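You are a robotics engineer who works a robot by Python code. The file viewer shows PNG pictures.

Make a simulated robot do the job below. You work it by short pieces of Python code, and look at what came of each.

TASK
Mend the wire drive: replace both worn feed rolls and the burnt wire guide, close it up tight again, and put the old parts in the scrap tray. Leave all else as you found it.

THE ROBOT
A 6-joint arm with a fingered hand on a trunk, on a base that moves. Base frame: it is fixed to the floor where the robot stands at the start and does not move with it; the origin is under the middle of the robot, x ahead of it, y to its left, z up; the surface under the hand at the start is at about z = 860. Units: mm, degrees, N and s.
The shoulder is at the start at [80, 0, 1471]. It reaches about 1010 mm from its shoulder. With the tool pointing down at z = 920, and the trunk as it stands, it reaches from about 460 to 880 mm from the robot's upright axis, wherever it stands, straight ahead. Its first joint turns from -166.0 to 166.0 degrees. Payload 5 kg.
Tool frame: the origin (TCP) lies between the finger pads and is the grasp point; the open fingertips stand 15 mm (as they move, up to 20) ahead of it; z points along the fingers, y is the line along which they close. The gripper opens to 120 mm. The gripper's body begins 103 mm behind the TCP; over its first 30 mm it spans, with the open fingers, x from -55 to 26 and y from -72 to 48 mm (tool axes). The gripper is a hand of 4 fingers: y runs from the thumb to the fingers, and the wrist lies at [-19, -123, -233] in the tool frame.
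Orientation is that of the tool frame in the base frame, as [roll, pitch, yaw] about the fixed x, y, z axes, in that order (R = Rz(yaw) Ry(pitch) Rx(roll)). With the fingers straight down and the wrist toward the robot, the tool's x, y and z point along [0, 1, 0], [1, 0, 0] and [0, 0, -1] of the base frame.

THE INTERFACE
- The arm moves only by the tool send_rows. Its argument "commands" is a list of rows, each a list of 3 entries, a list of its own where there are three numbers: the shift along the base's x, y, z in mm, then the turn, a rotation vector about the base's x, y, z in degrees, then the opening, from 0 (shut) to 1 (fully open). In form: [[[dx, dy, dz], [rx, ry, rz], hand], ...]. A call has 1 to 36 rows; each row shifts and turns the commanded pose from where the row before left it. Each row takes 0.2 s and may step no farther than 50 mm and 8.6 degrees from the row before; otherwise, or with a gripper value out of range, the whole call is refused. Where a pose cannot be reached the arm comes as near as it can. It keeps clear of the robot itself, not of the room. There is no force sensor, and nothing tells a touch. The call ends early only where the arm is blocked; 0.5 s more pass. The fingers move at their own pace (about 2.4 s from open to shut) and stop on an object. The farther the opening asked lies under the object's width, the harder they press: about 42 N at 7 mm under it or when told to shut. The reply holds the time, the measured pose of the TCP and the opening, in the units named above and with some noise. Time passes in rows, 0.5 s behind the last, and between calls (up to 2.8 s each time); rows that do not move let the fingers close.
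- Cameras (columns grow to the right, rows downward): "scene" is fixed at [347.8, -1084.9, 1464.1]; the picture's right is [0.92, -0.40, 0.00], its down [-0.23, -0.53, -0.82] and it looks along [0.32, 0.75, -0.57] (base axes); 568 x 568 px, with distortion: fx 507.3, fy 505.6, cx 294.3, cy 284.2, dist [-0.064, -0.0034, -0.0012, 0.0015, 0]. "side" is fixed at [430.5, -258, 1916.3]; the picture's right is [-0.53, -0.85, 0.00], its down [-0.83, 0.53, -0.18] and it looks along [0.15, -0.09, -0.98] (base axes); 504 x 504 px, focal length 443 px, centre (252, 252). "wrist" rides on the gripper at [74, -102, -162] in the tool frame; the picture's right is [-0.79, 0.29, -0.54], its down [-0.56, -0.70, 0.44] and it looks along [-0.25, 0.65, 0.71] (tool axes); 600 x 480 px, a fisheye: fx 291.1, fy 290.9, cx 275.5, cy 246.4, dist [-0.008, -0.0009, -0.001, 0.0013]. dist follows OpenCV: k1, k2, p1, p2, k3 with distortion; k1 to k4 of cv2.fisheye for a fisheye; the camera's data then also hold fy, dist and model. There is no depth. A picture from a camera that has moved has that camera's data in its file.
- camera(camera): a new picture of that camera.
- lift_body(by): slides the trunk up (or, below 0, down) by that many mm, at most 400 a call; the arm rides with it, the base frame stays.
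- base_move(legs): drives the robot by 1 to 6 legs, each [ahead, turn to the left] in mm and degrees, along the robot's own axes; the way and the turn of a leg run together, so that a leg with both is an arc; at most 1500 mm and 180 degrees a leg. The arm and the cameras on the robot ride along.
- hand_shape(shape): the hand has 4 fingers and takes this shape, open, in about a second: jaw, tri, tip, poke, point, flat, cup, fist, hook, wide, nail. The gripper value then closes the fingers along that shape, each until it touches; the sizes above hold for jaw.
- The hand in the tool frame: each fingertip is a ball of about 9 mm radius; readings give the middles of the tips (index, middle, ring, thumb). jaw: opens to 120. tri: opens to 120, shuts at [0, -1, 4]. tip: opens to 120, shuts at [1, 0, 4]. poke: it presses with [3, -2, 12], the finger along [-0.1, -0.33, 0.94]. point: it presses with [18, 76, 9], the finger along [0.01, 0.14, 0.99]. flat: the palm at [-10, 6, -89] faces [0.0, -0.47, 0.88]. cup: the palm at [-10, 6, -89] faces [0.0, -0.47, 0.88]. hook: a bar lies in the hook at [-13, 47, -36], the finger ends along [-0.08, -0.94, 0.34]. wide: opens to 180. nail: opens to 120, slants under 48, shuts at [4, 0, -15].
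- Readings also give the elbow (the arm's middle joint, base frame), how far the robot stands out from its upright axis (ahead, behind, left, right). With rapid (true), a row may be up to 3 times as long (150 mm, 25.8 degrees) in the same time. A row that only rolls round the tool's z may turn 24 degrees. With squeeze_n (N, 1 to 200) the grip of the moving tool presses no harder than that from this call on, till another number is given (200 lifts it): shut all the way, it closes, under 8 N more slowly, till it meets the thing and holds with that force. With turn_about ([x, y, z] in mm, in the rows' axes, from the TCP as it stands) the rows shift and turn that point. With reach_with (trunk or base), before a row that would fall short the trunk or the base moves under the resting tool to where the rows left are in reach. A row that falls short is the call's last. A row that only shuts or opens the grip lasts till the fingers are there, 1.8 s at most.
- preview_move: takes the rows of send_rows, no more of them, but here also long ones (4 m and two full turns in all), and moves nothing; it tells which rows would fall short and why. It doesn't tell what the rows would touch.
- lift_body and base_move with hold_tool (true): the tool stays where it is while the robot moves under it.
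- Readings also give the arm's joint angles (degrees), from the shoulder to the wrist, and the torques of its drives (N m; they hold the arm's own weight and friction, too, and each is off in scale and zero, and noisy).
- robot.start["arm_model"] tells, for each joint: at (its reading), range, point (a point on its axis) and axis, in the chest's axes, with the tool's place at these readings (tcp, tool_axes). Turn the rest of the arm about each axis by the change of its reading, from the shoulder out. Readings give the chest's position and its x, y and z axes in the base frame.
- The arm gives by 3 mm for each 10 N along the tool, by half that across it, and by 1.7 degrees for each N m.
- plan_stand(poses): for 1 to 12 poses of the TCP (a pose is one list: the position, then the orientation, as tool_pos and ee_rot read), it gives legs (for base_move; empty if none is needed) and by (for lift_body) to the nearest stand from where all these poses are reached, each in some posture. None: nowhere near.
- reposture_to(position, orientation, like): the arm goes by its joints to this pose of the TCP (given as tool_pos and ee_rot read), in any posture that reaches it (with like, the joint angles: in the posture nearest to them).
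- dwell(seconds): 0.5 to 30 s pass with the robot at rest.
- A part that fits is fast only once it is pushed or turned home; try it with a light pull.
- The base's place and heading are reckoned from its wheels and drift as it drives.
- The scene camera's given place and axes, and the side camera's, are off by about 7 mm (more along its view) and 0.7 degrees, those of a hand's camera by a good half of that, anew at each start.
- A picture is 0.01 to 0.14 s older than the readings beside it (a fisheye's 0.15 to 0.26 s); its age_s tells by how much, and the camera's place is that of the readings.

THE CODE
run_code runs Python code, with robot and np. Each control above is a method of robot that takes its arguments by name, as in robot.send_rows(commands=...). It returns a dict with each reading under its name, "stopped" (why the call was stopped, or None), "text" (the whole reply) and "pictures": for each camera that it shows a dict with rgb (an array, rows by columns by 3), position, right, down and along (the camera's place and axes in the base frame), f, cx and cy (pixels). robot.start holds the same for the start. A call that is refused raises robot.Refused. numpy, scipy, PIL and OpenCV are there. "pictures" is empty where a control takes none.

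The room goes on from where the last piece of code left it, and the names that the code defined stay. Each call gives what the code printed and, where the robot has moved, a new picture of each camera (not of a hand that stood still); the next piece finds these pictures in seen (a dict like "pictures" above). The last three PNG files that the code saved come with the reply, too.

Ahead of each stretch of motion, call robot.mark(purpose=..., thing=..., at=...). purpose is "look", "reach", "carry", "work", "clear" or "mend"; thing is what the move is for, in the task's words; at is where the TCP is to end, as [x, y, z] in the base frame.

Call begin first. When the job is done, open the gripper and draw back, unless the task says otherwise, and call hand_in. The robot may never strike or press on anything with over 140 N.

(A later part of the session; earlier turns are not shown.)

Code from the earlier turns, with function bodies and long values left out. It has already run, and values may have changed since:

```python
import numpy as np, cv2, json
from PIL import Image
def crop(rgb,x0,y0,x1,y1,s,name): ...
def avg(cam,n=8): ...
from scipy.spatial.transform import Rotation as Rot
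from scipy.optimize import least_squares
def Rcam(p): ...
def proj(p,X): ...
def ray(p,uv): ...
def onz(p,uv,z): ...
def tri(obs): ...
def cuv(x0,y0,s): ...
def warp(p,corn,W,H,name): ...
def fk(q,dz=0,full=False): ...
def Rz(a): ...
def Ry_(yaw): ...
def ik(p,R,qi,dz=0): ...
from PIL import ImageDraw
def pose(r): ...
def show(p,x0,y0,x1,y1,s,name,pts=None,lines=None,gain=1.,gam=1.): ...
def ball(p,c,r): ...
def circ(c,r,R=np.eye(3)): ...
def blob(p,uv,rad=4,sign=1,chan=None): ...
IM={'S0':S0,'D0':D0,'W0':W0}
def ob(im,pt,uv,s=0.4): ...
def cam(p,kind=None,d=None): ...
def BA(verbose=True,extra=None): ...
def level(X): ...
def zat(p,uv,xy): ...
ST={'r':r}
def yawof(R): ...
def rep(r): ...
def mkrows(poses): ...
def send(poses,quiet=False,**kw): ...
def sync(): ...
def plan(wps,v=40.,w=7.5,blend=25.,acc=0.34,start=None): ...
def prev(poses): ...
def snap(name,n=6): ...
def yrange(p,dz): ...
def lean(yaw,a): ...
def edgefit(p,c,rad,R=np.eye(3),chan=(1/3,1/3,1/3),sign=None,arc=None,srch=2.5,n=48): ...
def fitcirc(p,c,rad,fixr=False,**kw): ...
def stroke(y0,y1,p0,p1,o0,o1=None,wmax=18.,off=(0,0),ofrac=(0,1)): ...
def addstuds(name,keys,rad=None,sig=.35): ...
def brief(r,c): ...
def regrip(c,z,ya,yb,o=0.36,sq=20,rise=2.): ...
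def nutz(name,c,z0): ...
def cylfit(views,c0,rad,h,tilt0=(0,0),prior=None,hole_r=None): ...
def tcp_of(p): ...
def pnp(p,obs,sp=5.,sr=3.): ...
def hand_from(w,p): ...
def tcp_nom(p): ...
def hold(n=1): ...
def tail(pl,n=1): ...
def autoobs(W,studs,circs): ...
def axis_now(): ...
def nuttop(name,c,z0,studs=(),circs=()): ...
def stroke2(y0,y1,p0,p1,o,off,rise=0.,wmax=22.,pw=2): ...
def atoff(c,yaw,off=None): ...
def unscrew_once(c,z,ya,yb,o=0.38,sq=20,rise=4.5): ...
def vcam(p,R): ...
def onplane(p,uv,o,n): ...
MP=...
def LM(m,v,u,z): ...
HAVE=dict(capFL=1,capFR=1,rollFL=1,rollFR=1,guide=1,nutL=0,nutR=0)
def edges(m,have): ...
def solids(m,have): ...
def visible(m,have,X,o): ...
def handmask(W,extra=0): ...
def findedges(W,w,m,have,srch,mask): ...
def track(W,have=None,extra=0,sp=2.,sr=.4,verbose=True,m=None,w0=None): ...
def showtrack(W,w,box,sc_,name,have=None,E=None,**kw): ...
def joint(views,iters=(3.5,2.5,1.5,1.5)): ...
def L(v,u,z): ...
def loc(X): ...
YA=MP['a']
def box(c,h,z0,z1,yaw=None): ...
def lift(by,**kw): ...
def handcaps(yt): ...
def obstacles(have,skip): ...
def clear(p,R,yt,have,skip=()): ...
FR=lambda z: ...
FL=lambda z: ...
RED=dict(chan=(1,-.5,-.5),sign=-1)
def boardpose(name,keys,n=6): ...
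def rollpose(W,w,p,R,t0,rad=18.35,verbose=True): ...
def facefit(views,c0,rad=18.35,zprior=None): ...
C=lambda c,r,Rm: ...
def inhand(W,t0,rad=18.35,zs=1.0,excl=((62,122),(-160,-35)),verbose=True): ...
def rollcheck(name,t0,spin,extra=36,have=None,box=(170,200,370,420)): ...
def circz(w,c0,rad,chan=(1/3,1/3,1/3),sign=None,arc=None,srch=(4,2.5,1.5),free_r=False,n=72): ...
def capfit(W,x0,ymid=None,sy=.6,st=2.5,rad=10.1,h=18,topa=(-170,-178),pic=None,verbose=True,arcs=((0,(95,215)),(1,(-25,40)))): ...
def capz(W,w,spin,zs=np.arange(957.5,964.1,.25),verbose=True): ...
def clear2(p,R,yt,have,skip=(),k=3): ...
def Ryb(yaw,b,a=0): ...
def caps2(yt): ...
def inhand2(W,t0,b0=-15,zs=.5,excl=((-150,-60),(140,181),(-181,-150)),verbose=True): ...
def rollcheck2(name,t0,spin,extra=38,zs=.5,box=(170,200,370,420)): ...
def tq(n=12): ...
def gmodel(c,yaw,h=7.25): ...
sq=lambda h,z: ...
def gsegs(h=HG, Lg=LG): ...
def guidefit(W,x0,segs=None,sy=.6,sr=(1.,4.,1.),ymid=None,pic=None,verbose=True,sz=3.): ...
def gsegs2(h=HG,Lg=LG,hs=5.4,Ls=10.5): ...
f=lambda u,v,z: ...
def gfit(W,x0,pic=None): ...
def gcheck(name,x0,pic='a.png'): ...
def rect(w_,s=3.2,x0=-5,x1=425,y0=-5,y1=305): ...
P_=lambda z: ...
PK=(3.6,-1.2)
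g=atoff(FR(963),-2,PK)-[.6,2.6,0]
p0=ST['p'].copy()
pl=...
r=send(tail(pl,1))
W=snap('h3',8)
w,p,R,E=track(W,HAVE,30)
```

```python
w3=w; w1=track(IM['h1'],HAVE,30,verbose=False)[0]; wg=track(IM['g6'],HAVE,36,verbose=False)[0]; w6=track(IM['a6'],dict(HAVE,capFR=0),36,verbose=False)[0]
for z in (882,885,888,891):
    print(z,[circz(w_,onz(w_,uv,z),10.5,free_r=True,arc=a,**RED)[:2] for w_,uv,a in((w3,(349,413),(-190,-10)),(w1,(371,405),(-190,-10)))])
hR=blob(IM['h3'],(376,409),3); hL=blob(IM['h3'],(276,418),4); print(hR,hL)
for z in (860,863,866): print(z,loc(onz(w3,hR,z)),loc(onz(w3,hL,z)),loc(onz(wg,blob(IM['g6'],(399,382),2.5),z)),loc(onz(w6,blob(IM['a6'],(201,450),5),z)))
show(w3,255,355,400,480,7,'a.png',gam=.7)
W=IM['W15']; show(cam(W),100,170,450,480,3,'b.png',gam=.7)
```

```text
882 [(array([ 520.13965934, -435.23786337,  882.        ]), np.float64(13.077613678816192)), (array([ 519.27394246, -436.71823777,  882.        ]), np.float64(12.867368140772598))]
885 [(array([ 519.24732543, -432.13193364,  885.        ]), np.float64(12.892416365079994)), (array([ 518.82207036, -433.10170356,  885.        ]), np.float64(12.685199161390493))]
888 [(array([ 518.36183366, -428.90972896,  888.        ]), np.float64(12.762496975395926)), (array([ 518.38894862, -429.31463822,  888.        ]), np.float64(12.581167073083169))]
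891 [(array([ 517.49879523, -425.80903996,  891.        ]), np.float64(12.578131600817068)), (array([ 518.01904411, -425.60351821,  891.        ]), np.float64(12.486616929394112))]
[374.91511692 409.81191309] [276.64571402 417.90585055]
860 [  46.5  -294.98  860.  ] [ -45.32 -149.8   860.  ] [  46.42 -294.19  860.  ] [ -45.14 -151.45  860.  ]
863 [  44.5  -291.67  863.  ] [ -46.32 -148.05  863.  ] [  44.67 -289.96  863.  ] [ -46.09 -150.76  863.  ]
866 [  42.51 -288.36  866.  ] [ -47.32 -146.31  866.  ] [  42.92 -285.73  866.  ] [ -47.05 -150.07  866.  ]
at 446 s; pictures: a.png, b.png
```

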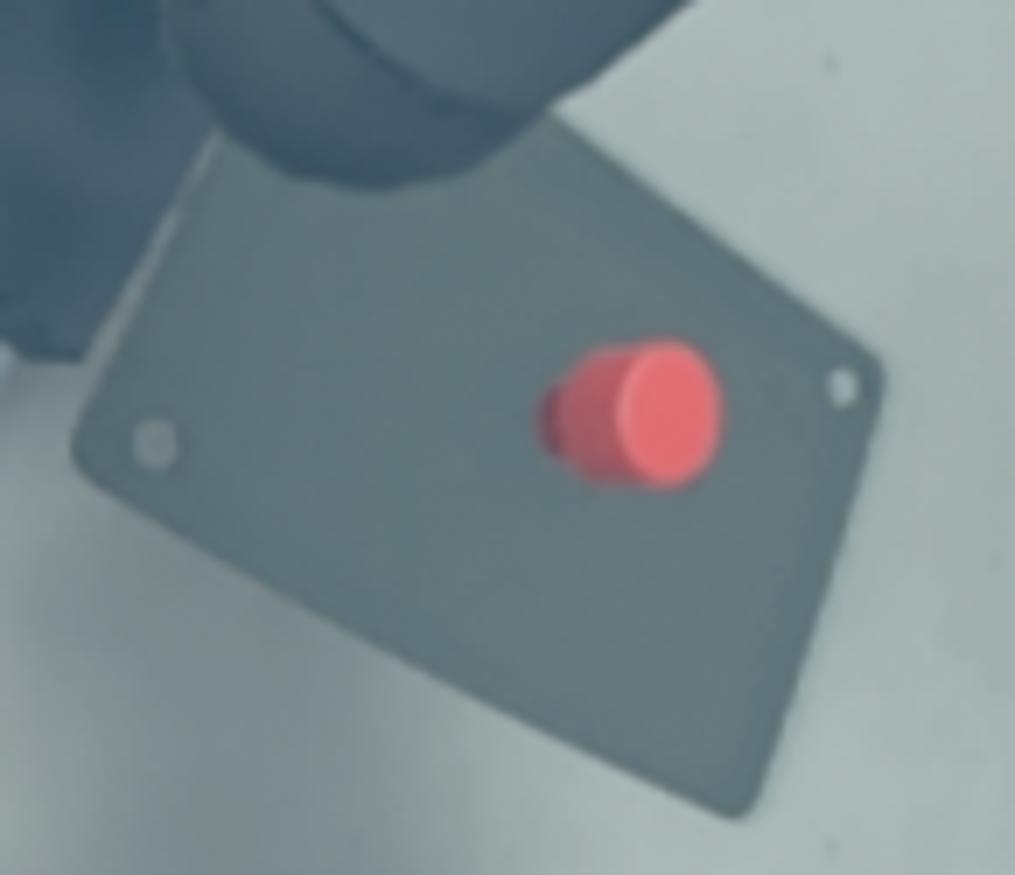

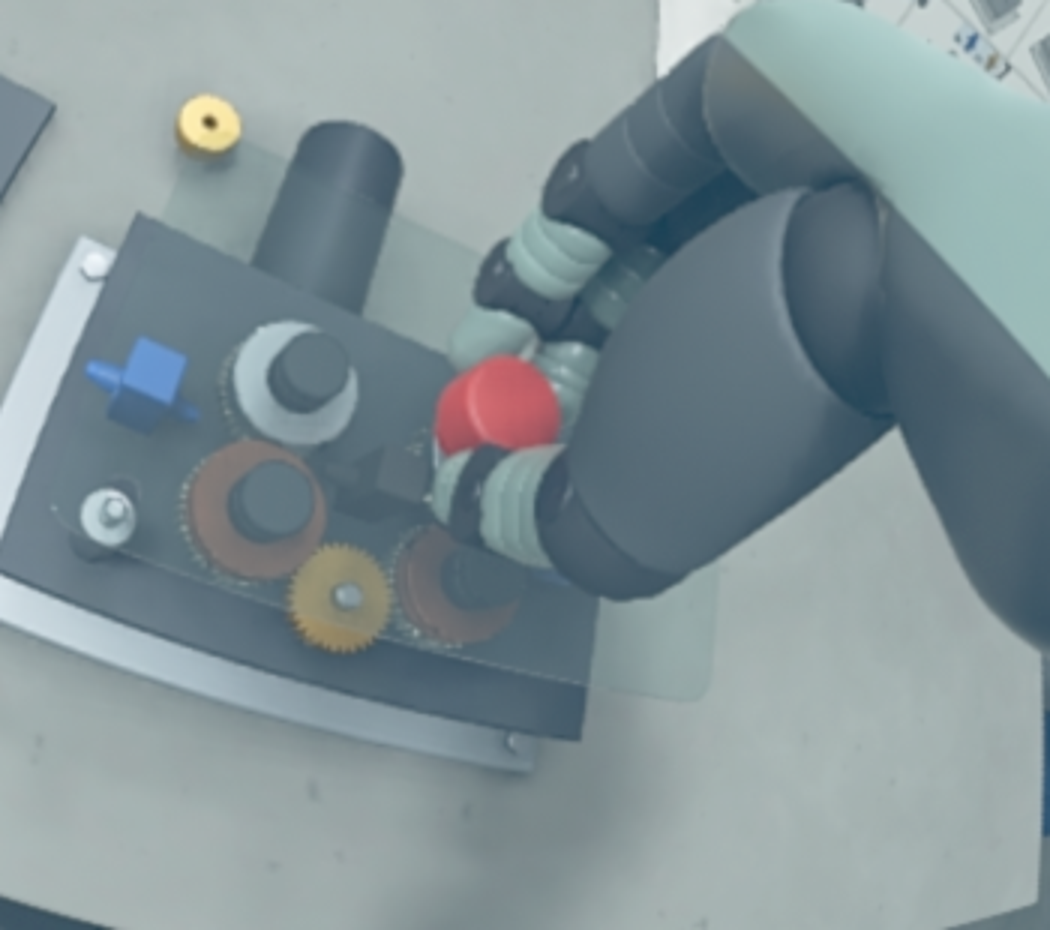

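```python
KN=np.array([517.9,-426.8,890.2]); YK=20; OFFK=(0,-6.5)
g=atoff([KN[0],KN[1],885.3],YK,OFFK)-[.3,2.4,1.]; p0=ST['p'].copy()
pl=plan([(np.r_[p0[:2],1004],None,1,14),(np.r_[g[:2]+[6,40],1004],YK-4,1),(g+[0,0,55],YK,1,26)],v=34,acc=.4,blend=24)
rr=prev(pl+[(g,Ry_(YK),1)])
if 'short' not in rr['text']:
    robot.mark(purpose='reach',thing='cover',at=g.round(1).tolist())
    r=send(pl)
    r=robot.hand_shape(shape='tri'); ST['r']=r; ST['o']=1; rep(r)
    r=send(tail(plan([(g+[0,0,22],None,.55,6),(g,None,.42,6)],v=8,acc=.5),2))
    W=snap('i1',12); w,p,R,E=track(W,HAVE,30); print(p-ST['p'],W['tips'])
    c,*o=circz(w,KN,12.55,free_r=True,arc=(-60,140),**RED); print(c,o,(c-p)@R)
```

```text
every row is in reach
fingertips at the last pose, as now bent (base frame): [[520.0, -419.0, 882.0], [523.0, -435.0, 940.0], [525.0, -457.0, 951.0], [516.0, -416.0, 933.0]]
t 448.9 pos [ 520.5 -423.3  939.7] yaw 20.2 err [-3.2  3.7  0.4] [-0.2  0.   0.2] w 0.0 stop None trunk 30.0
   tips [[3.9, 1.6, 4.0], [-11.8, -3.4, -55.6], [-33.4, -9.2, -66.2], [7.7, -4.3, -47.4]] q [55.4, 31.7, 0.0, 59.4, 36.0, -82.1, -78.0] tq [-0.69, 26.48, -1.44, 9.89, 1.41, 0.31, -0.1]
t 449.8 pos [ 521.  -423.2  939.4] yaw 20.2 err [-2.7  3.8  0.1] [-0.2  0.   0.2] w 110.7 stop None trunk 30.0
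   tips [[10.3, 64.1, 4.6], [-11.0, 63.6, 4.9], [-33.4, -9.2, -66.2], [0.9, -65.6, 3.1]] q [55.4, 31.6, 0.0, 59.4, 36.0, -82.1, -77.9] tq [-0.03, 26.76, -1.63, 10.43, 1.57, 0.17, -0.1]
t 452.5 pos [ 522.4 -423.8  883.9] yaw 20.2 err [-1.3  3.2 -0.4] [-0.3 -0.   0.2] w 49.9 stop None trunk 30.0
   tips [[11.1, 32.6, 5.4], [-11.3, 32.5, 3.6], [-33.5, -8.5, -65.4], [0.6, -35.1, 2.8]] q [55.4, 33.9, 0.0, 45.9, 37.4, -73.0, -84.8] tq [-0.2, 26.69, -1.39, 9.42, 1.46, 0.0, -0.14]
   track n 202 med 0.33 tcp [ 522.96 -425.54  885.16] yaw 20.26 nom [ 523.4 -423.3  883.8]
[-0.74911326  1.43233355  0.86253224] [[ 11.1  32.6   5.4]
 [-11.3  32.5   3.6]
 [-33.5  -8.5 -65.4]
 [  0.6 -35.1   2.8]]
[ 515.78550481 -430.70501974  890.2       ] [np.float64(12.763294779398846), np.float64(0.09443622550244157), 58] [-2.37004266 -8.50363386 -5.0532391 ]
at 453 s; pictures: scene, wrist, side
```

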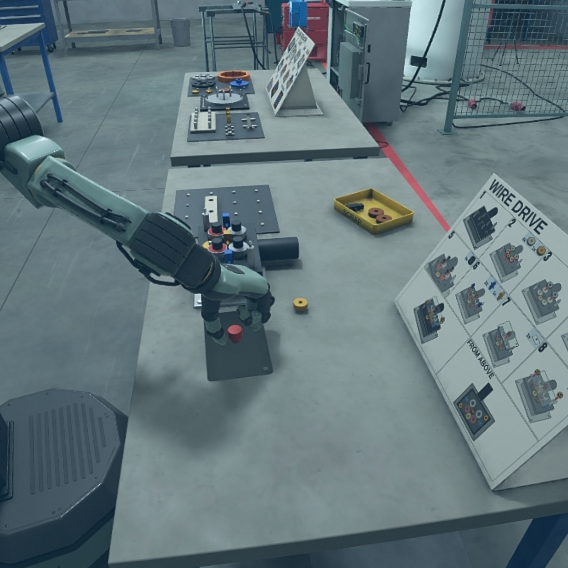

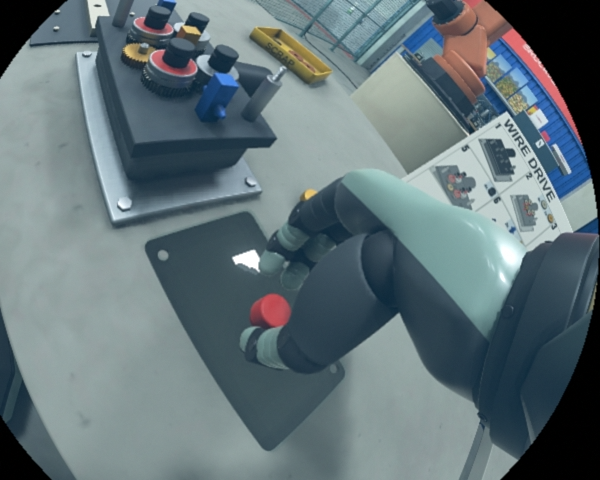

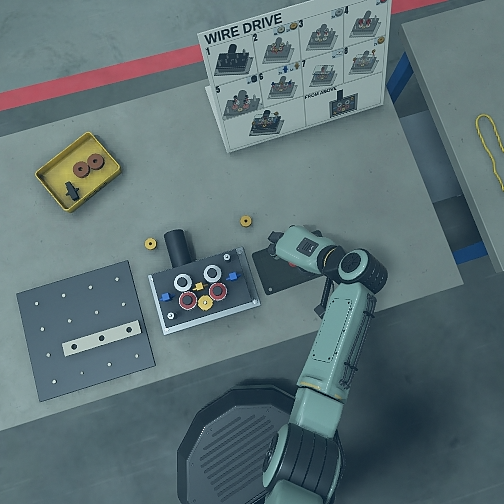

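```python
t1=ST['p']+ST['R']@np.array([-2.3,-1.9,0])
r=send([(t1,ST['R'],.42),(t1,ST['R'],.42),(t1,ST['R'],0.),(t1,ST['R'],0.)],squeeze_n=22)
W=snap('i2',14); w,p,R,E=track(W,HAVE,30); print(p-ST['p'],W['tips'])
c,*o=circz(w,c,12.55,free_r=True,arc=(-60,140),**RED); print(c,o,(c-p)@R)
show(w,130,195,370,465,4,'a.png',gam=.7)
```

```text
t 455.4 pos [ 521.3 -425.5  883.3] yaw 20.2 err [-1.4  4.3 -1. ] [-0.2  0.   0.2] w 15.8 stop None trunk 30.0
   tips [[12.2, 13.8, 5.0], [-11.7, 16.3, 5.1], [-32.6, -7.9, -72.5], [0.0, -20.2, 3.2]] q [55.6, 34.3, 0.0, 45.1, 37.6, -72.9, -85.3] tq [-0.34, 27.79, -1.01, 9.7, 1.47, 0.09, -0.03]
   track n 201 med 0.3 tcp [ 521.76 -427.65  884.56] yaw 20.26 nom [ 522.4 -426.7  882.9]
[-0.94449513  2.13776792  0.25718996] [[ 12.2  13.8   5. ]
 [-11.7  16.3   5.1]
 [-32.6  -7.9 -72.5]
 [  0.  -20.2   3.2]]
[ 520.09977152 -429.30076738  890.2       ] [np.float64(12.91503788943235), np.float64(0.1522164782887767), 61] [-0.98425988 -2.11552642 -5.64742968]
at 455 s; pictures: scene, wrist, side, a.png
```

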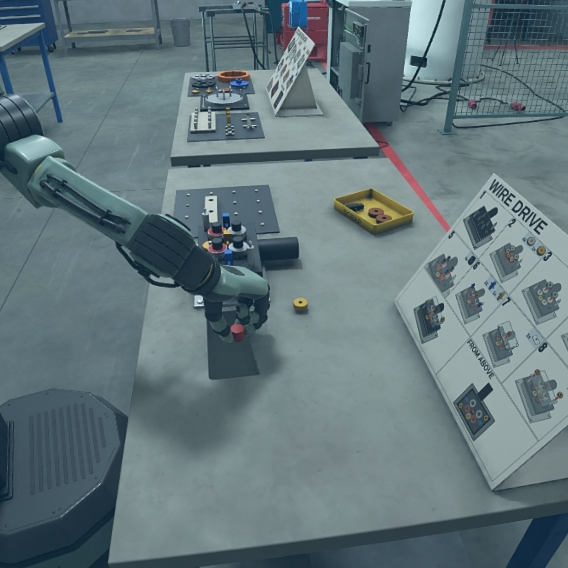

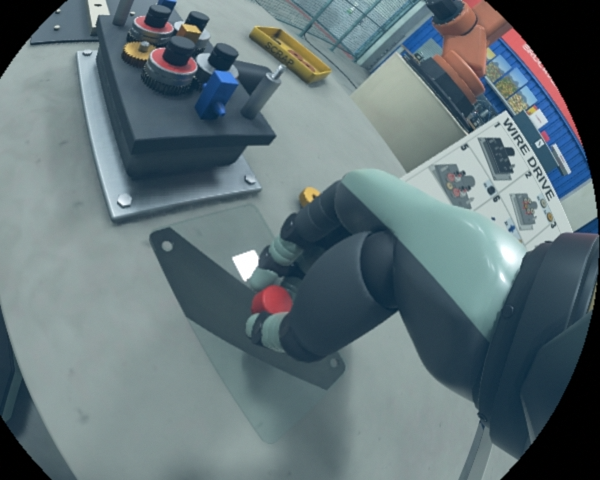

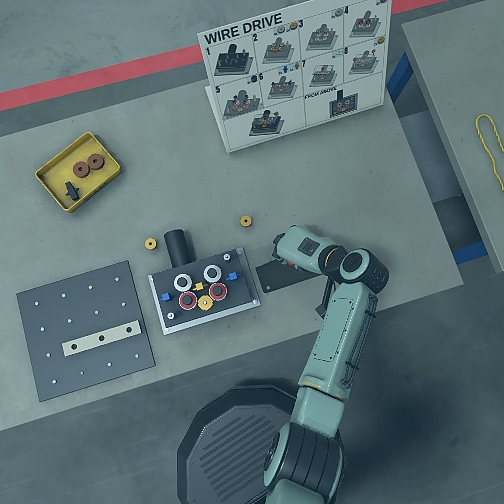

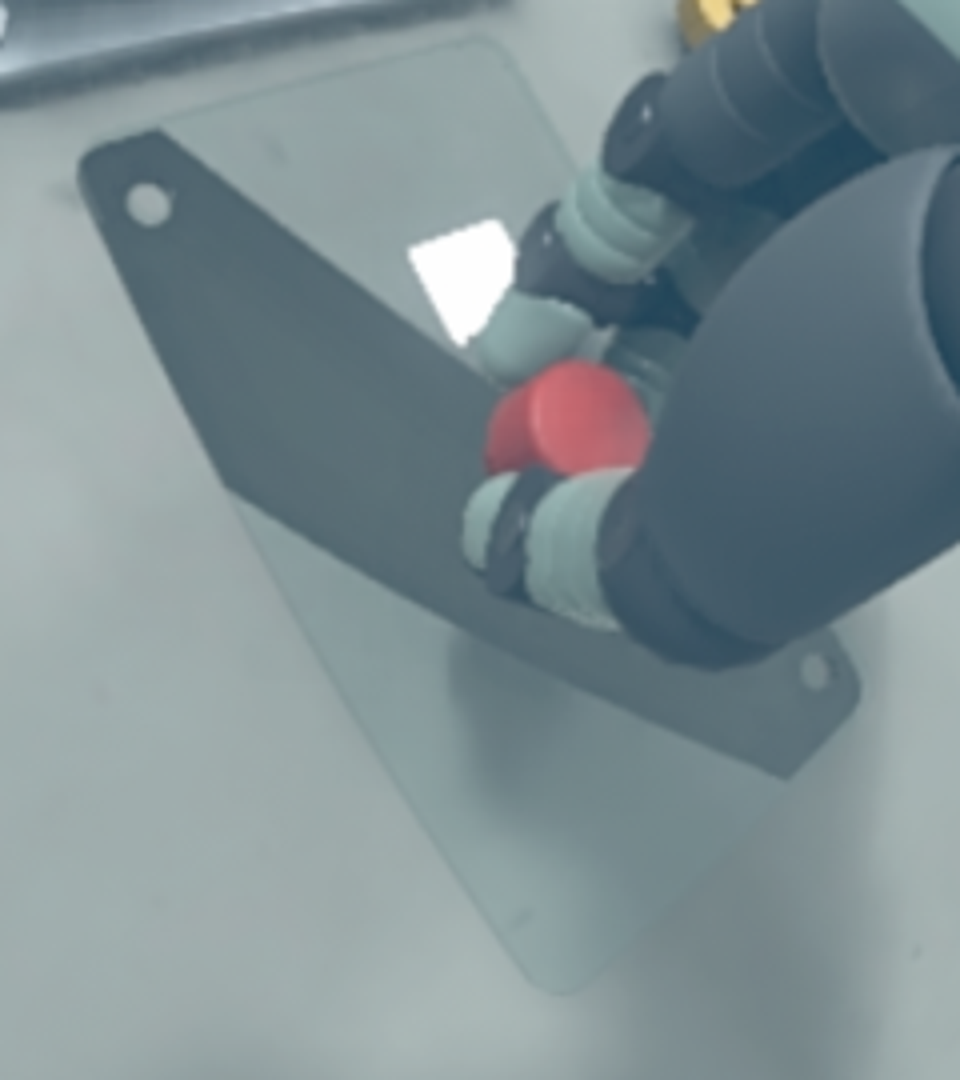

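```python
Wi=IM['i1']; wi,pi_,Ri,_=track(Wi,HAVE,30,verbose=False); ZT=859.6
def holefit(w_,uv,z,rad=3.8,arc=None,sign=-1):
    c=onz(w_,uv,z); return circz(w_,c,rad,sign=sign,free_r=True,srch=(2,1.5),n=36,arc=arc)
hl=holefit(wi,(163,255.5),ZT); print(hl,loc(hl[0]))
w2=w; h2L=holefit(w2,(167,246),ZT); h2R=holefit(w2,(333.5,362.7),ZT); print(h2L,h2R,np.linalg.norm(h2L[0]-h2R[0]))
# outline of the dark (bottom) face in i1
def lineedges(w_,A,B,n=30,srch=3,chan=(1/3,1/3,1/3),inner=None,thr=3):
    g=w_['rgb'].astype(np.float32)@np.array(chan,np.float32); out=[]
    for t in np.linspace(0,1,n):
        X=A+(B-A)*t; a,b,i_=proj(w_,[X,X+(B-A)*1e-3,inner]); d=b-a; nn=np.array([d[1],-d[0]])/np.linalg.norm(d)
        if nn@(a-i_)<0: nn=-nn
        s=np.arange(-srch-1,srch+1.01,.1); xy=(a+s[:,None]*nn).astype(np.float32); v=cv2.remap(g,xy[None,:,0],xy[None,:,1],cv2.INTER_CUBIC)[0]; dv=v[12:]-v[:-12]; sm=s[6:-6]; k=np.argmax(dv)
        if 2<k<len(dv)-3 and dv[k]>thr:
            m=np.abs(sm-sm[k])<1.; ww=np.clip(dv[m]-.6*dv[k],0,None); out.append(a+nn*(ww@sm[m])/ww.sum())
    return np.array(out)
cs=[onz(wi,uv,ZT) for uv in((144,243),(250,208),(347,376),(268,453))]; cen=np.mean(cs,0); print([loc(c_).round(1) for c_ in cs])
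ED=[]
for (i,j,a,b) in((0,1,.1,.9),(1,2,.05,.2),(2,3,.12,.9),(3,0,.06,.94)):
    e=lineedges(wi,cs[i]+(cs[j]-cs[i])*a,cs[i]+(cs[j]-cs[i])*b,inner=cen,srch=4); X=np.array([loc(onz(wi,uv,ZT))[:2] for uv in e]); ED.append(X)
def f(x):
    Rm=Rz(x[2])[:2,:2]; r=[]
    for X,(ax,sg,k) in zip(ED,((1,1,4),(0,1,3),(1,-1,4),(0,-1,3))): r+=list(((X-x[:2])@Rm)[:,ax]*sg-x[k])
    return np.array(r)
s_=least_squares(f,[0,-224,2,55,87],loss='soft_l1',f_scale=.2); print(s_.x,np.median(np.abs(s_.fun)))
Rm=Rz(s_.x[2])[:2,:2]; print('hole L in cover',(loc(hl[0])[:2]-s_.x[:2])@Rm)
for z in (888,890.2,892): print(z,loc(circz(wi,[515.8,-430.7,z],12.55,free_r=True,arc=(-60,140),**RED)[0]))
```

```text
(array([ 491.80105376, -348.7463131 ,  859.6       ]), np.float64(4.103422332157092), np.float64(0.05835471568134798), 36) [ -45.45 -152.74  859.6 ]
(array([ 497.69272566, -346.85479621,  859.6       ]), np.float64(4.132647092240932), np.float64(0.05883636980532092), 36) (array([ 545.85999656, -512.57050995,  859.6       ]), np.float64(4.044242228276894), np.float64(0.06607968574550216), 36) 172.5739950465383
[array([ -55.5, -139.9,  859.6]), array([  53.4, -132.8,  859.6]), array([  57.6, -314.7,  859.6]), array([ -48.5, -317.2,  859.6])]
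[   0.65781175 -225.80832007    2.47909444   54.45070852   89.45883547] 0.062273563283334
hole L in cover [-42.90409807  74.99432026]
888 [ 8.3000e-01 -2.2568e+02  8.8800e+02]
890.2 [-8.4000e-01 -2.2556e+02  8.9020e+02]
892 [  -2.28 -225.52  892.  ]
at 455 s; pictures: none, as the robot has not moved
```

```python
CV=dict(hv=54.45,hu=89.46,pv=42.98,pu=74.93,rh=4.1,kz=28.6)
# cover frame: x along v, y along u, z up, origin at the middle of the bottom face
cc=(h2L[0]+h2R[0])/2; dv=h2L[0]-h2R[0]; ang=np.degrees(np.arctan2(dv[1],dv[0])-np.arctan2(CV['pu'],-CV['pv']))
Tc=(cc-p)@R; Rc=R.T@Rz(ang); print(ang,Tc,(cc+[0,0,CV['kz']]-p)@R)
robot.mark(purpose='carry',thing='cover',at=(L(0,0,963.7)-Ry_(YK-2.5)@Tc).round(1).tolist())
r=send(tail(plan([(ST['p']+[0,0,14],None,0.,7),(ST['p']+[0,0,134],None,0.)],v=24,acc=.35),2))
W=snap('i3',24); w,p,R,E=track(W,HAVE,30); print(p-ST['p'],W['tips'])
def covlines(c,Rm,th=6.):
    o=[]
    for z in (0,th):
        o.append(np.array([c+Rm@[a*CV['hv'],b*CV['hu'],z] for a,b in[(1,t) for t in np.linspace(1,-1,12)]+[(t,-1) for t in np.linspace(1,-1,8)]+[(-1,t) for t in np.linspace(-1,1,12)]+[(t,1) for t in np.linspace(-1,1,8)]]))
        for sg in(1,-1): o.append(C(c+Rm@[-sg*CV['pv'],sg*CV['pu'],z],CV['rh'],Rm))
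    return o+[C(c+Rm@[0,0,CV['kz']],12.6,Rm)]
def enh(W,sig=6,k=6):
    g=W['rgb'].astype(np.float32); return np.clip(128+k*(cv2.GaussianBlur(g,(0,0),.6)-cv2.GaussianBlur(g,(0,0),sig)),0,255).astype(np.uint8)
show(dict(w,rgb=enh(W)),130,195,370,465,4,'a.png'); show(w,130,195,370,465,4,'b.png',lines=covlines(p+R@Tc,R@Rc),gam=.8)
```

```text
-13.631526395825496 [-1.88422226 -0.78266663 24.95901008] [-1.94682763 -0.69165523 -3.64077659]
t 457.9 pos [ 520.9 -426.3 1017.3] yaw 20.2 err [-1.8  3.5 -1. ] [-0.2  0.   0.2] w 15.7 stop None trunk 30.0
   tips [[12.0, 13.8, 3.8], [-11.7, 16.3, 5.1], [-32.1, -5.5, -78.5], [-0.7, -18.9, 2.7]] q [55.6, 32.0, 0.0, 72.1, 35.6, -92.8, -70.5] tq [-0.08, 27.48, -1.53, 10.09, 1.63, 0.38, -0.07]
   track n 278 med 0.21 tcp [ 521.84 -426.49 1019.84] yaw 20.27 nom [ 522.4 -424.6 1016.7]
[-0.87207595  3.30125065  1.53589873] [[ 12.   13.8   3.8]
 [-11.7  16.3   5.1]
 [-32.1  -5.5 -78.5]
 [ -0.7 -18.9   2.7]]
at 458 s; pictures: scene, wrist, side, a.png, b.png
```

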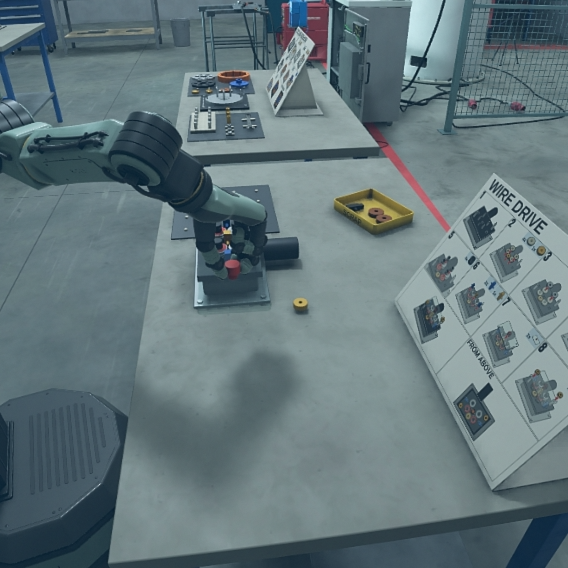

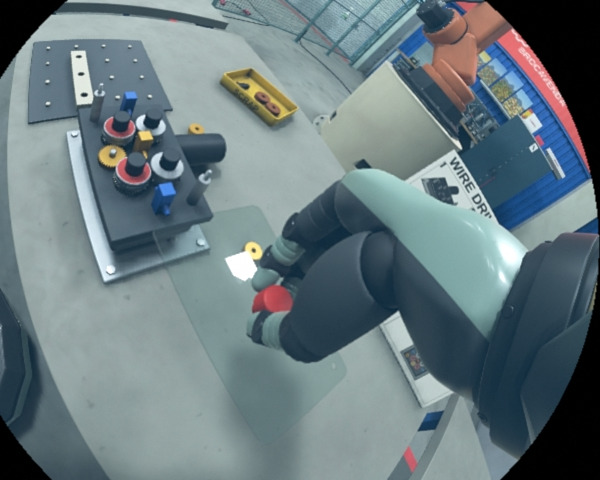

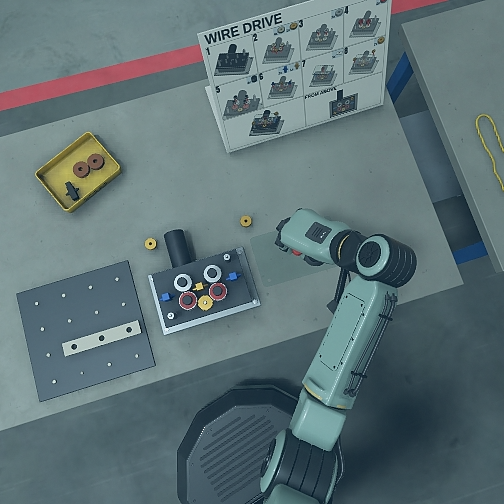

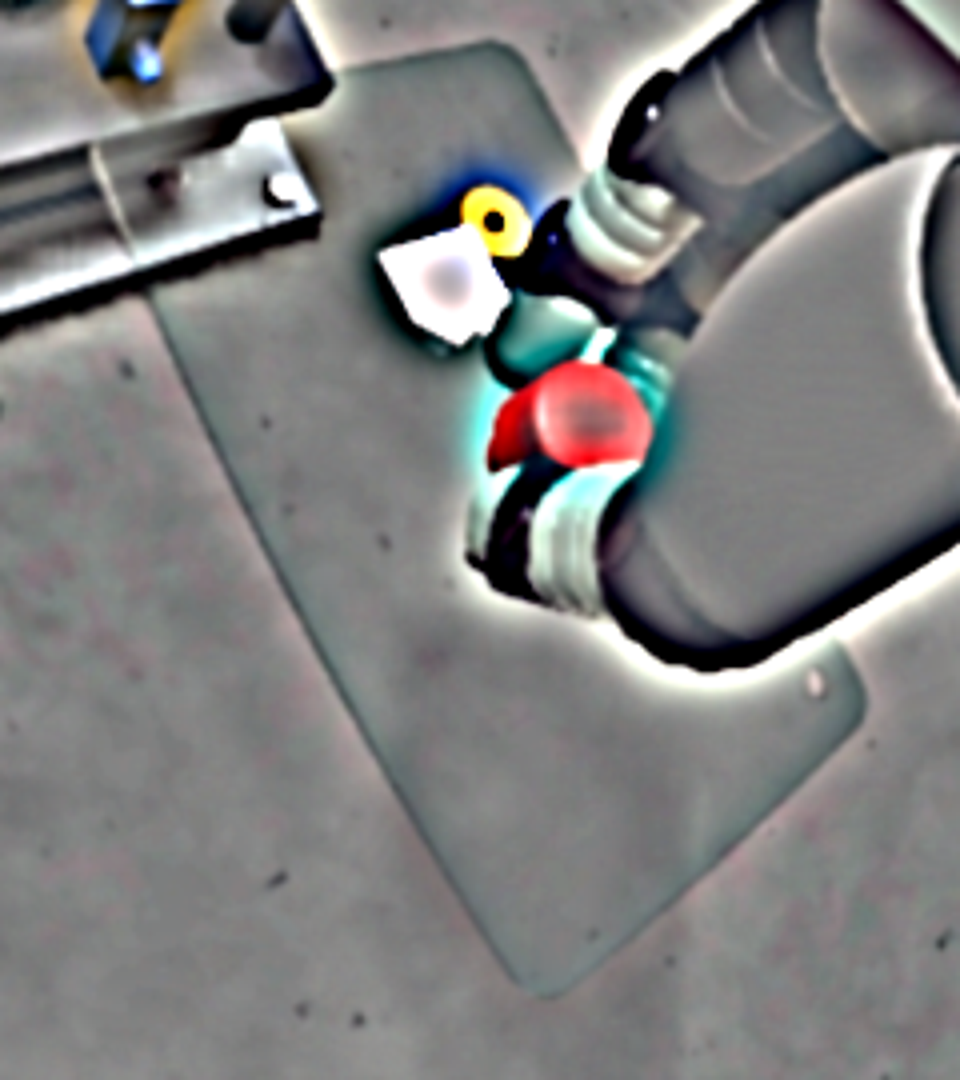

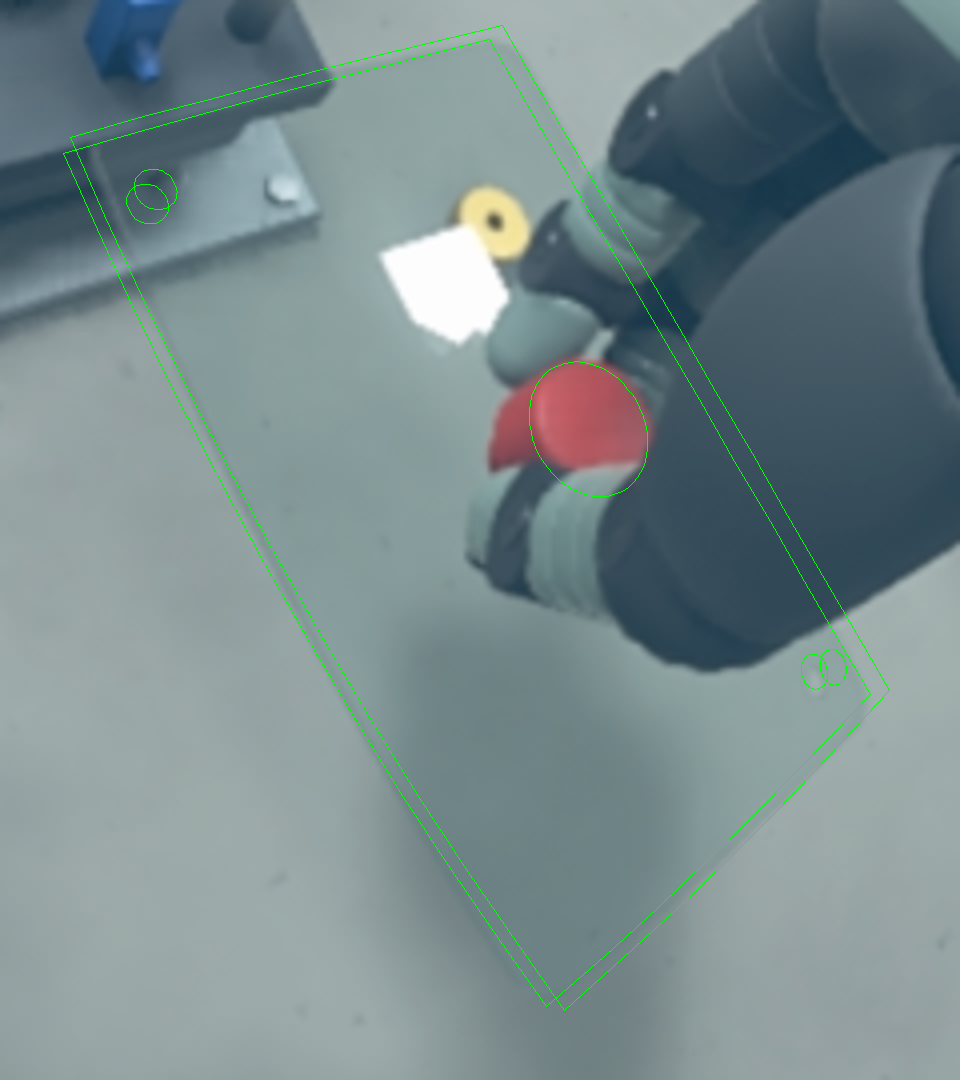

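```python
def coverfit(W,Tc,Rc,th=6.,use=None,pic=None,verbose=True,thr=1.2,srchs=(7,4,2.5,1.5),kprior=None,fitth=False):
    w=cam(W); p,R=hand_from(w,W); g=cv2.GaussianBlur(W['rgb'].astype(np.float32),(0,0),.7); g=g@np.array([1,.0,.0],np.float32)
    mask=handmask(dict(W,tips=np.array(W['tips'])),30); x=np.r_[np.zeros(6),th,CV['kz']]
    Tk=Tc+Rc@[0,0,CV['kz']]
    def TT(x,Q):
        Rr=Rot.from_rotvec(np.radians(x[3:6])).as_matrix()@Rc; return p+((Tk+x[:3])+(np.atleast_2d(Q)-[0,0,CV['kz']])@Rr.T)@R.T
    cc=Rc.T@((w['position']-p)@R-Tc); hv,hu=CV['hv'],CV['hu']; Q=[];D_=[];Top=[];Id=[]
    for k,(ax,sg) in enumerate(((0,1),(0,-1),(1,1),(1,-1))):
        top=sg*cc[ax]<(hv,hu)[ax]
        for t in np.linspace(-1,1,(70,44)[ax])*((hu,hv)[ax]-9):
            q=np.zeros(3); q[ax]=sg*(hv,hu)[ax]; q[1-ax]=t; d=np.zeros(3); d[1-ax]=.5; Q.append(q); D_.append(d); Top.append(top); Id.append(k)
    Q=np.array(Q); D_=np.array(D_); Top=np.array(Top,float); Id=np.array(Id); Qx=lambda x:Q+np.c_[np.zeros((len(Q),2)),Top*x[6]]
    bright=cv2.erode((W['rgb'].mean(2)>95).astype(np.uint8),np.ones((7,7)))&cv2.erode((W['rgb'].mean(2)<200).astype(np.uint8),np.ones((9,9)))
    for srch in srchs:
        U=proj(w,TT(x,Qx(x))); Dd=proj(w,TT(x,Qx(x)+D_))-U; N=np.c_[Dd[:,1],-Dd[:,0]]/np.linalg.norm(Dd,axis=1)[:,None]; N*=np.sign(((U-proj(w,TT(x,[0,0,0])))*N).sum(1))[:,None]
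        s=np.arange(-srch-1,srch+1.01,.1); ok=[];Eo=[]
        for i in range(len(Q)):
            u,v=U[i].round().astype(int)
            if not(0<=u<600 and 0<=v<480) or mask[v,u] or not bright[v,u]: continue
            xy=(U[i]+s[:,None]*N[i]).astype(np.float32); val=cv2.remap(g,xy[None,:,0],xy[None,:,1],cv2.INTER_CUBIC)[0]; dv=val[16:]-val[:-16]; sm=s[8:-8]; k=np.argmax(dv)
            if 2<k<len(dv)-3 and thr<dv[k]<22:
                m=np.abs(sm-sm[k])<1.2; ww=np.clip(dv[m]-.6*dv[k],0,None); ok.append(i); Eo.append(U[i]+N[i]*(ww@sm[m])/ww.sum())
        Eo=np.array(Eo); kc=TT(x,[0,0,x[7]])[0]; Rw=R@Rot.from_rotvec(np.radians(x[3:6])).as_matrix()@Rc
        ek,wg=edgefit(w,kc,12.6,R=R,arc=(60,185),srch=min(srch,2.5),n=24,**RED)
        def f(x):
            kc=TT(x,[0,0,x[7]])[0]; rk=(np.linalg.norm(np.array([onplane(w,uv,kc,Rw[:,2]) for uv in ek])-kc,axis=1)-12.6)/.5
            return np.r_[((proj(w,TT(x,Qx(x)[ok]))-Eo)*N[ok]).sum(1)/.5,rk,x[:3]/np.array(kprior or [1.,1.,.5]),x[3:6]/5,(x[6]-th)/(1. if fitth else .01),(x[7]-CV['kz'])/(1. if fitth else .01)]
        s_=least_squares(f,x,loss='cauchy',f_scale=max(1,srch/2)); x=s_.x
    Rn=Rot.from_rotvec(np.radians(x[3:6])).as_matrix()@Rc; Tn=Tk+x[:3]-Rn@[0,0,CV['kz']]
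    if verbose: print('   cover d',x.round(2),'n',np.bincount(Id[ok],minlength=4),'med',(np.median(np.abs(s_.fun[:len(ok)]))*.5).round(2),'T',Tn.round(2),'normal',Rn[:,2].round(4))
    if pic:
        im=show(dict(w,rgb=enh(W)),130,195,370,465,4.5,None,lines=covlines(p+R@Tn,R@Rn,x[6])[1:3]+covlines(p+R@Tn,R@Rn,x[6])[4:]); d=ImageDraw.Draw(im)
        for u,v in Eo: u=(u-130+.5)*4.5; v=(v-195+.5)*4.5; d.ellipse([u-1.5,v-1.5,u+1.5,v+1.5],fill=(255,0,255))
        im.save(pic)
    return Tn,Rn,x
for th in (4,5,6): T3,R3,x=coverfit(IM['i3'],Tc,Rc,th=th)
T3,R3,x=coverfit(IM['i3'],Tc,Rc,th=5,fitth=True,pic='a.png')
coverfit(IM['i2'],Tc,Rc,th=5,fitth=True,pic='b.png');
```

```text
cover d [ 0.13  0.18 -1.26  1.14  0.77  2.44  4.   28.6 ] n [ 5 58 20 44] med 0.08 T [-1.36 -1.16 23.68] normal [-0.0162  0.0227 -0.9996]
   cover d [ 0.17  0.66 -0.37  1.45  0.7   2.53  5.   28.6 ] n [ 5 58 20 44] med 0.07 T [-1.34 -0.83 24.58] normal [-0.0151  0.0281 -0.9995]
   cover d [ 0.13  1.1   0.52  1.73  0.71  2.6   6.   28.6 ] n [ 5 58 20 44] med 0.08 T [-1.38 -0.54 25.46] normal [-0.0154  0.0329 -0.9993]
   cover d [-0.18  0.49 -0.08  1.15  0.81  2.39  5.05 29.56] n [ 5 58 20 44] med 0.05 T [-1.64 -0.86 24.86] normal [-0.0169  0.0229 -0.9996]
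   cover d [ 0.73 -0.33 -0.28  0.1  -0.46  0.03  4.94 29.47] n [ 7 42 38 18] med 0.08 T [-1.38 -1.17 24.68] normal [ 0.0058  0.005  -1.    ]
at 458 s; pictures: a.png, b.png
```

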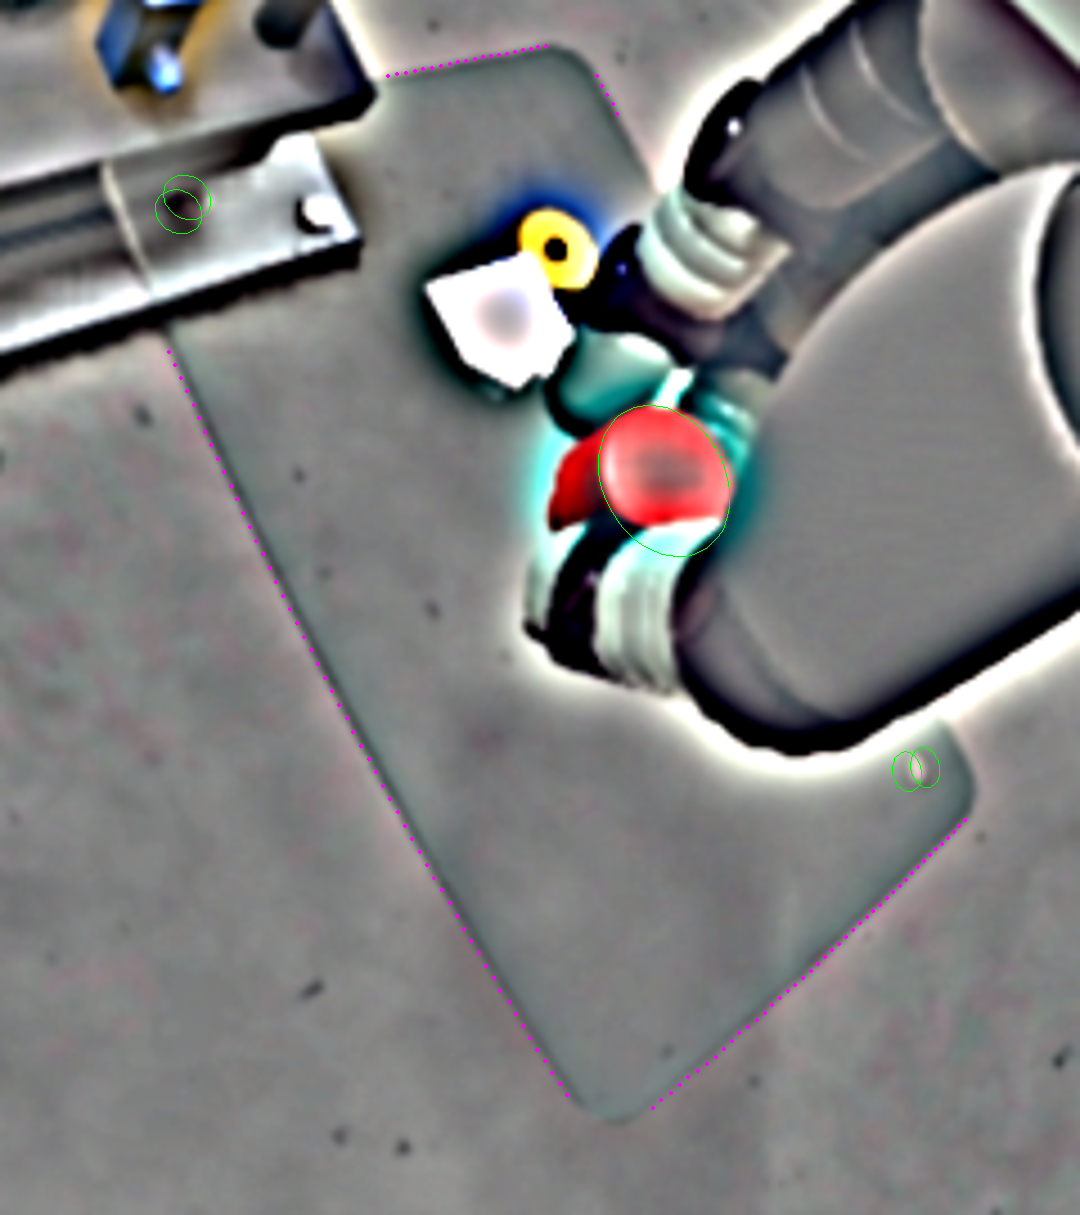

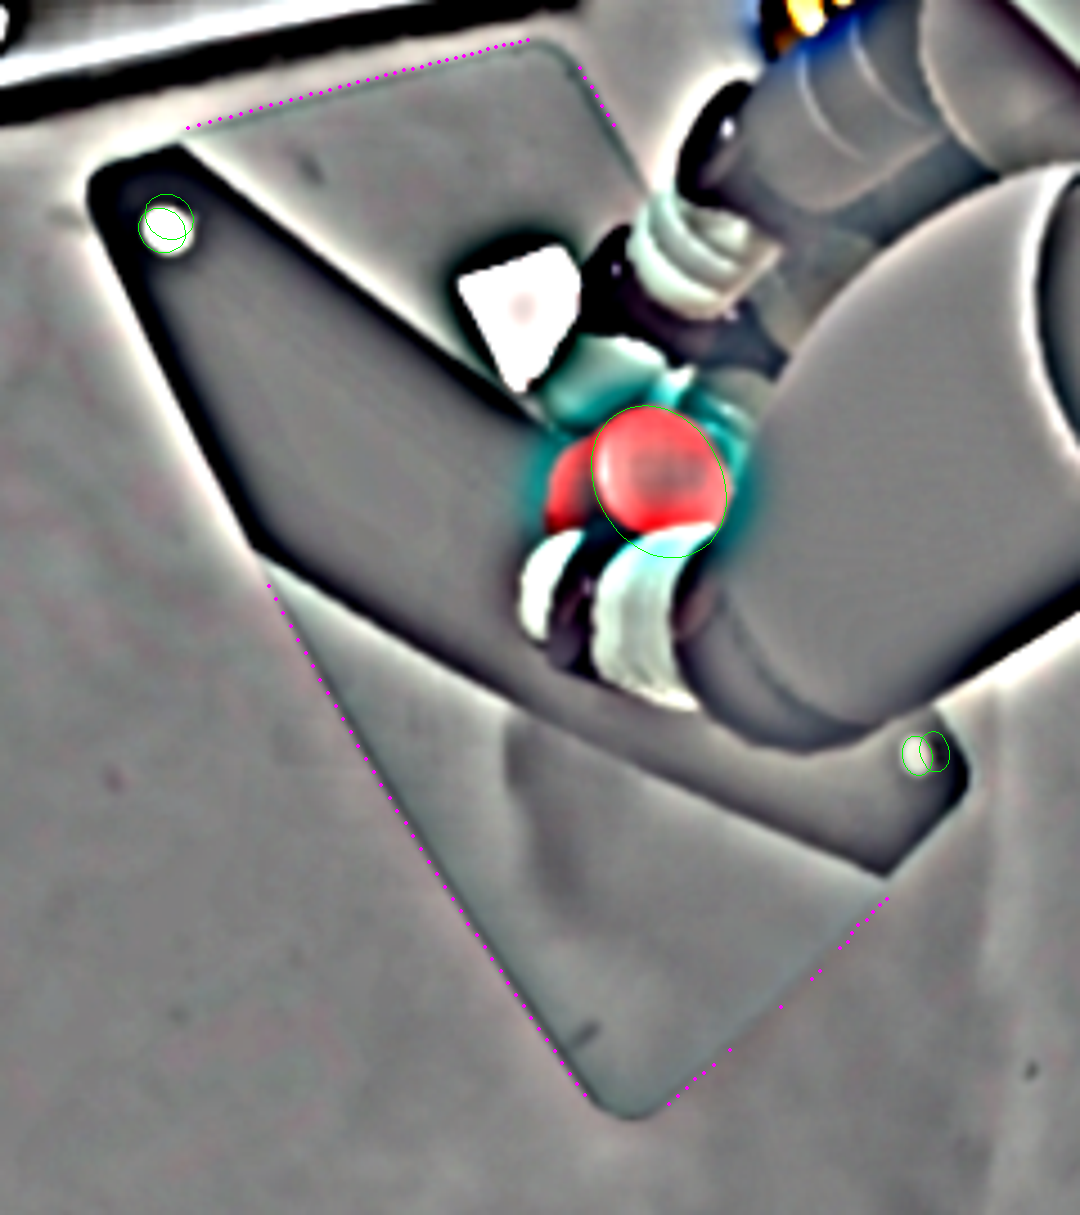

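```python
Tk=T3+R3@[0,0,29.55]; CV['kz']=29.55
RC=Rz(YA)@R3.T; print(yawof(RC),RC[:,2])
g=L(0,0,983)-RC@T3-[.3,2.8,1.2]
pl=plan([(np.r_[g[:2],1019],RC,0.),(g,RC,0.,6)],v=28,w=4,acc=.33,blend=14)
rr=prev(pl); print(len(pl),g)
def covcheck(name,T_,R_,pic='a.png',n=24):
    W=snap(name,n); Tn,Rn,x=coverfit(W,T_,R_,th=5,pic=pic,kprior=[.7,.7,.4]); w,p,R,E=track(W,HAVE,30)
    c=p+R@Tn; Rw=R@Rn
    for sg,nm in((1,'L'),(-1,'R')): print(nm,'hole - stud',(loc(c+Rw@[-sg*CV['pv'],sg*CV['pu'],0])-[-sg*MP['pv'],sg*MP['pu'],0]).round(2))
    print('tcp-cmd',(p-ST['p']).round(2))
    o=Image.new('RGB',(1200,600))
    for i,sg in enumerate((1,-1)):
        S_=lambda z:L(-sg*MP['pv'],sg*MP['pu'],z); cu=proj(w,S_(975))[0].round().astype(int)
        o.paste(show(w,cu[0]-20,cu[1]-20,cu[0]+20,cu[1]+20,15,None,lines=[C(c+Rw@[-sg*CV['pv'],sg*CV['pu'],z],CV['rh'],Rw) for z in(0,5)],gam=.7),(600*i,0))
    o.save('b.png'); return Tn,Rn,w,p,R,c,Rw
if 'short' not in rr['text']:
    r=send(tail(pl,2))
    T4,R4,w,p,R,c,Rw=covcheck('i4',T3,R3)
```

```text
21.135453051970234 [ 0.02745996 -0.0074676  -0.99959501]
every row is in reach
fingertips at the last pose, as now bent (base frame): [[583.0, -194.0, 1004.0], [593.0, -215.0, 1003.0], [578.0, -241.0, 1086.0], [556.0, -216.0, 1004.0]]
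13 [ 574.82901969 -213.9714485  1006.64476064]
t 461.0 pos [ 572.9 -209.8 1008.2] yaw 21.0 err [-1.9  4.2  1.6] [ 0.   0.1 -0.1] w 15.7 stop None trunk 30.0
   tips [[12.0, 13.8, 3.8], [-10.0, 16.0, 4.8], [-32.1, -5.5, -78.5], [-0.7, -18.9, 2.7]] q [35.5, 14.0, 0.0, 98.2, 30.7, -88.3, -51.0] tq [0.03, 20.34, -1.26, 10.77, 1.42, 0.96, -0.11]
   cover d [-0.000e+00 -3.700e-01  2.000e-02 -4.300e-01  3.000e-01 -1.030e+00
  5.000e+00  2.955e+01] n [ 6  6 12 29] med 0.05 T [-1.5  -1.02 24.88] normal [-0.0217  0.0158 -0.9996]
   track n 186 med 0.2 tcp [ 574.55 -210.04 1007.88] yaw 21.1 nom [ 574.1 -210.2 1007.7]
L hole - stud [-2.3500e+00  3.3000e-01  9.8389e+02]
R hole - stud [1.100e-01 1.810e+00 9.821e+02]
tcp-cmd [-0.28  3.93  1.23]
at 461 s; pictures: scene, wrist, side, a.png, b.png
```

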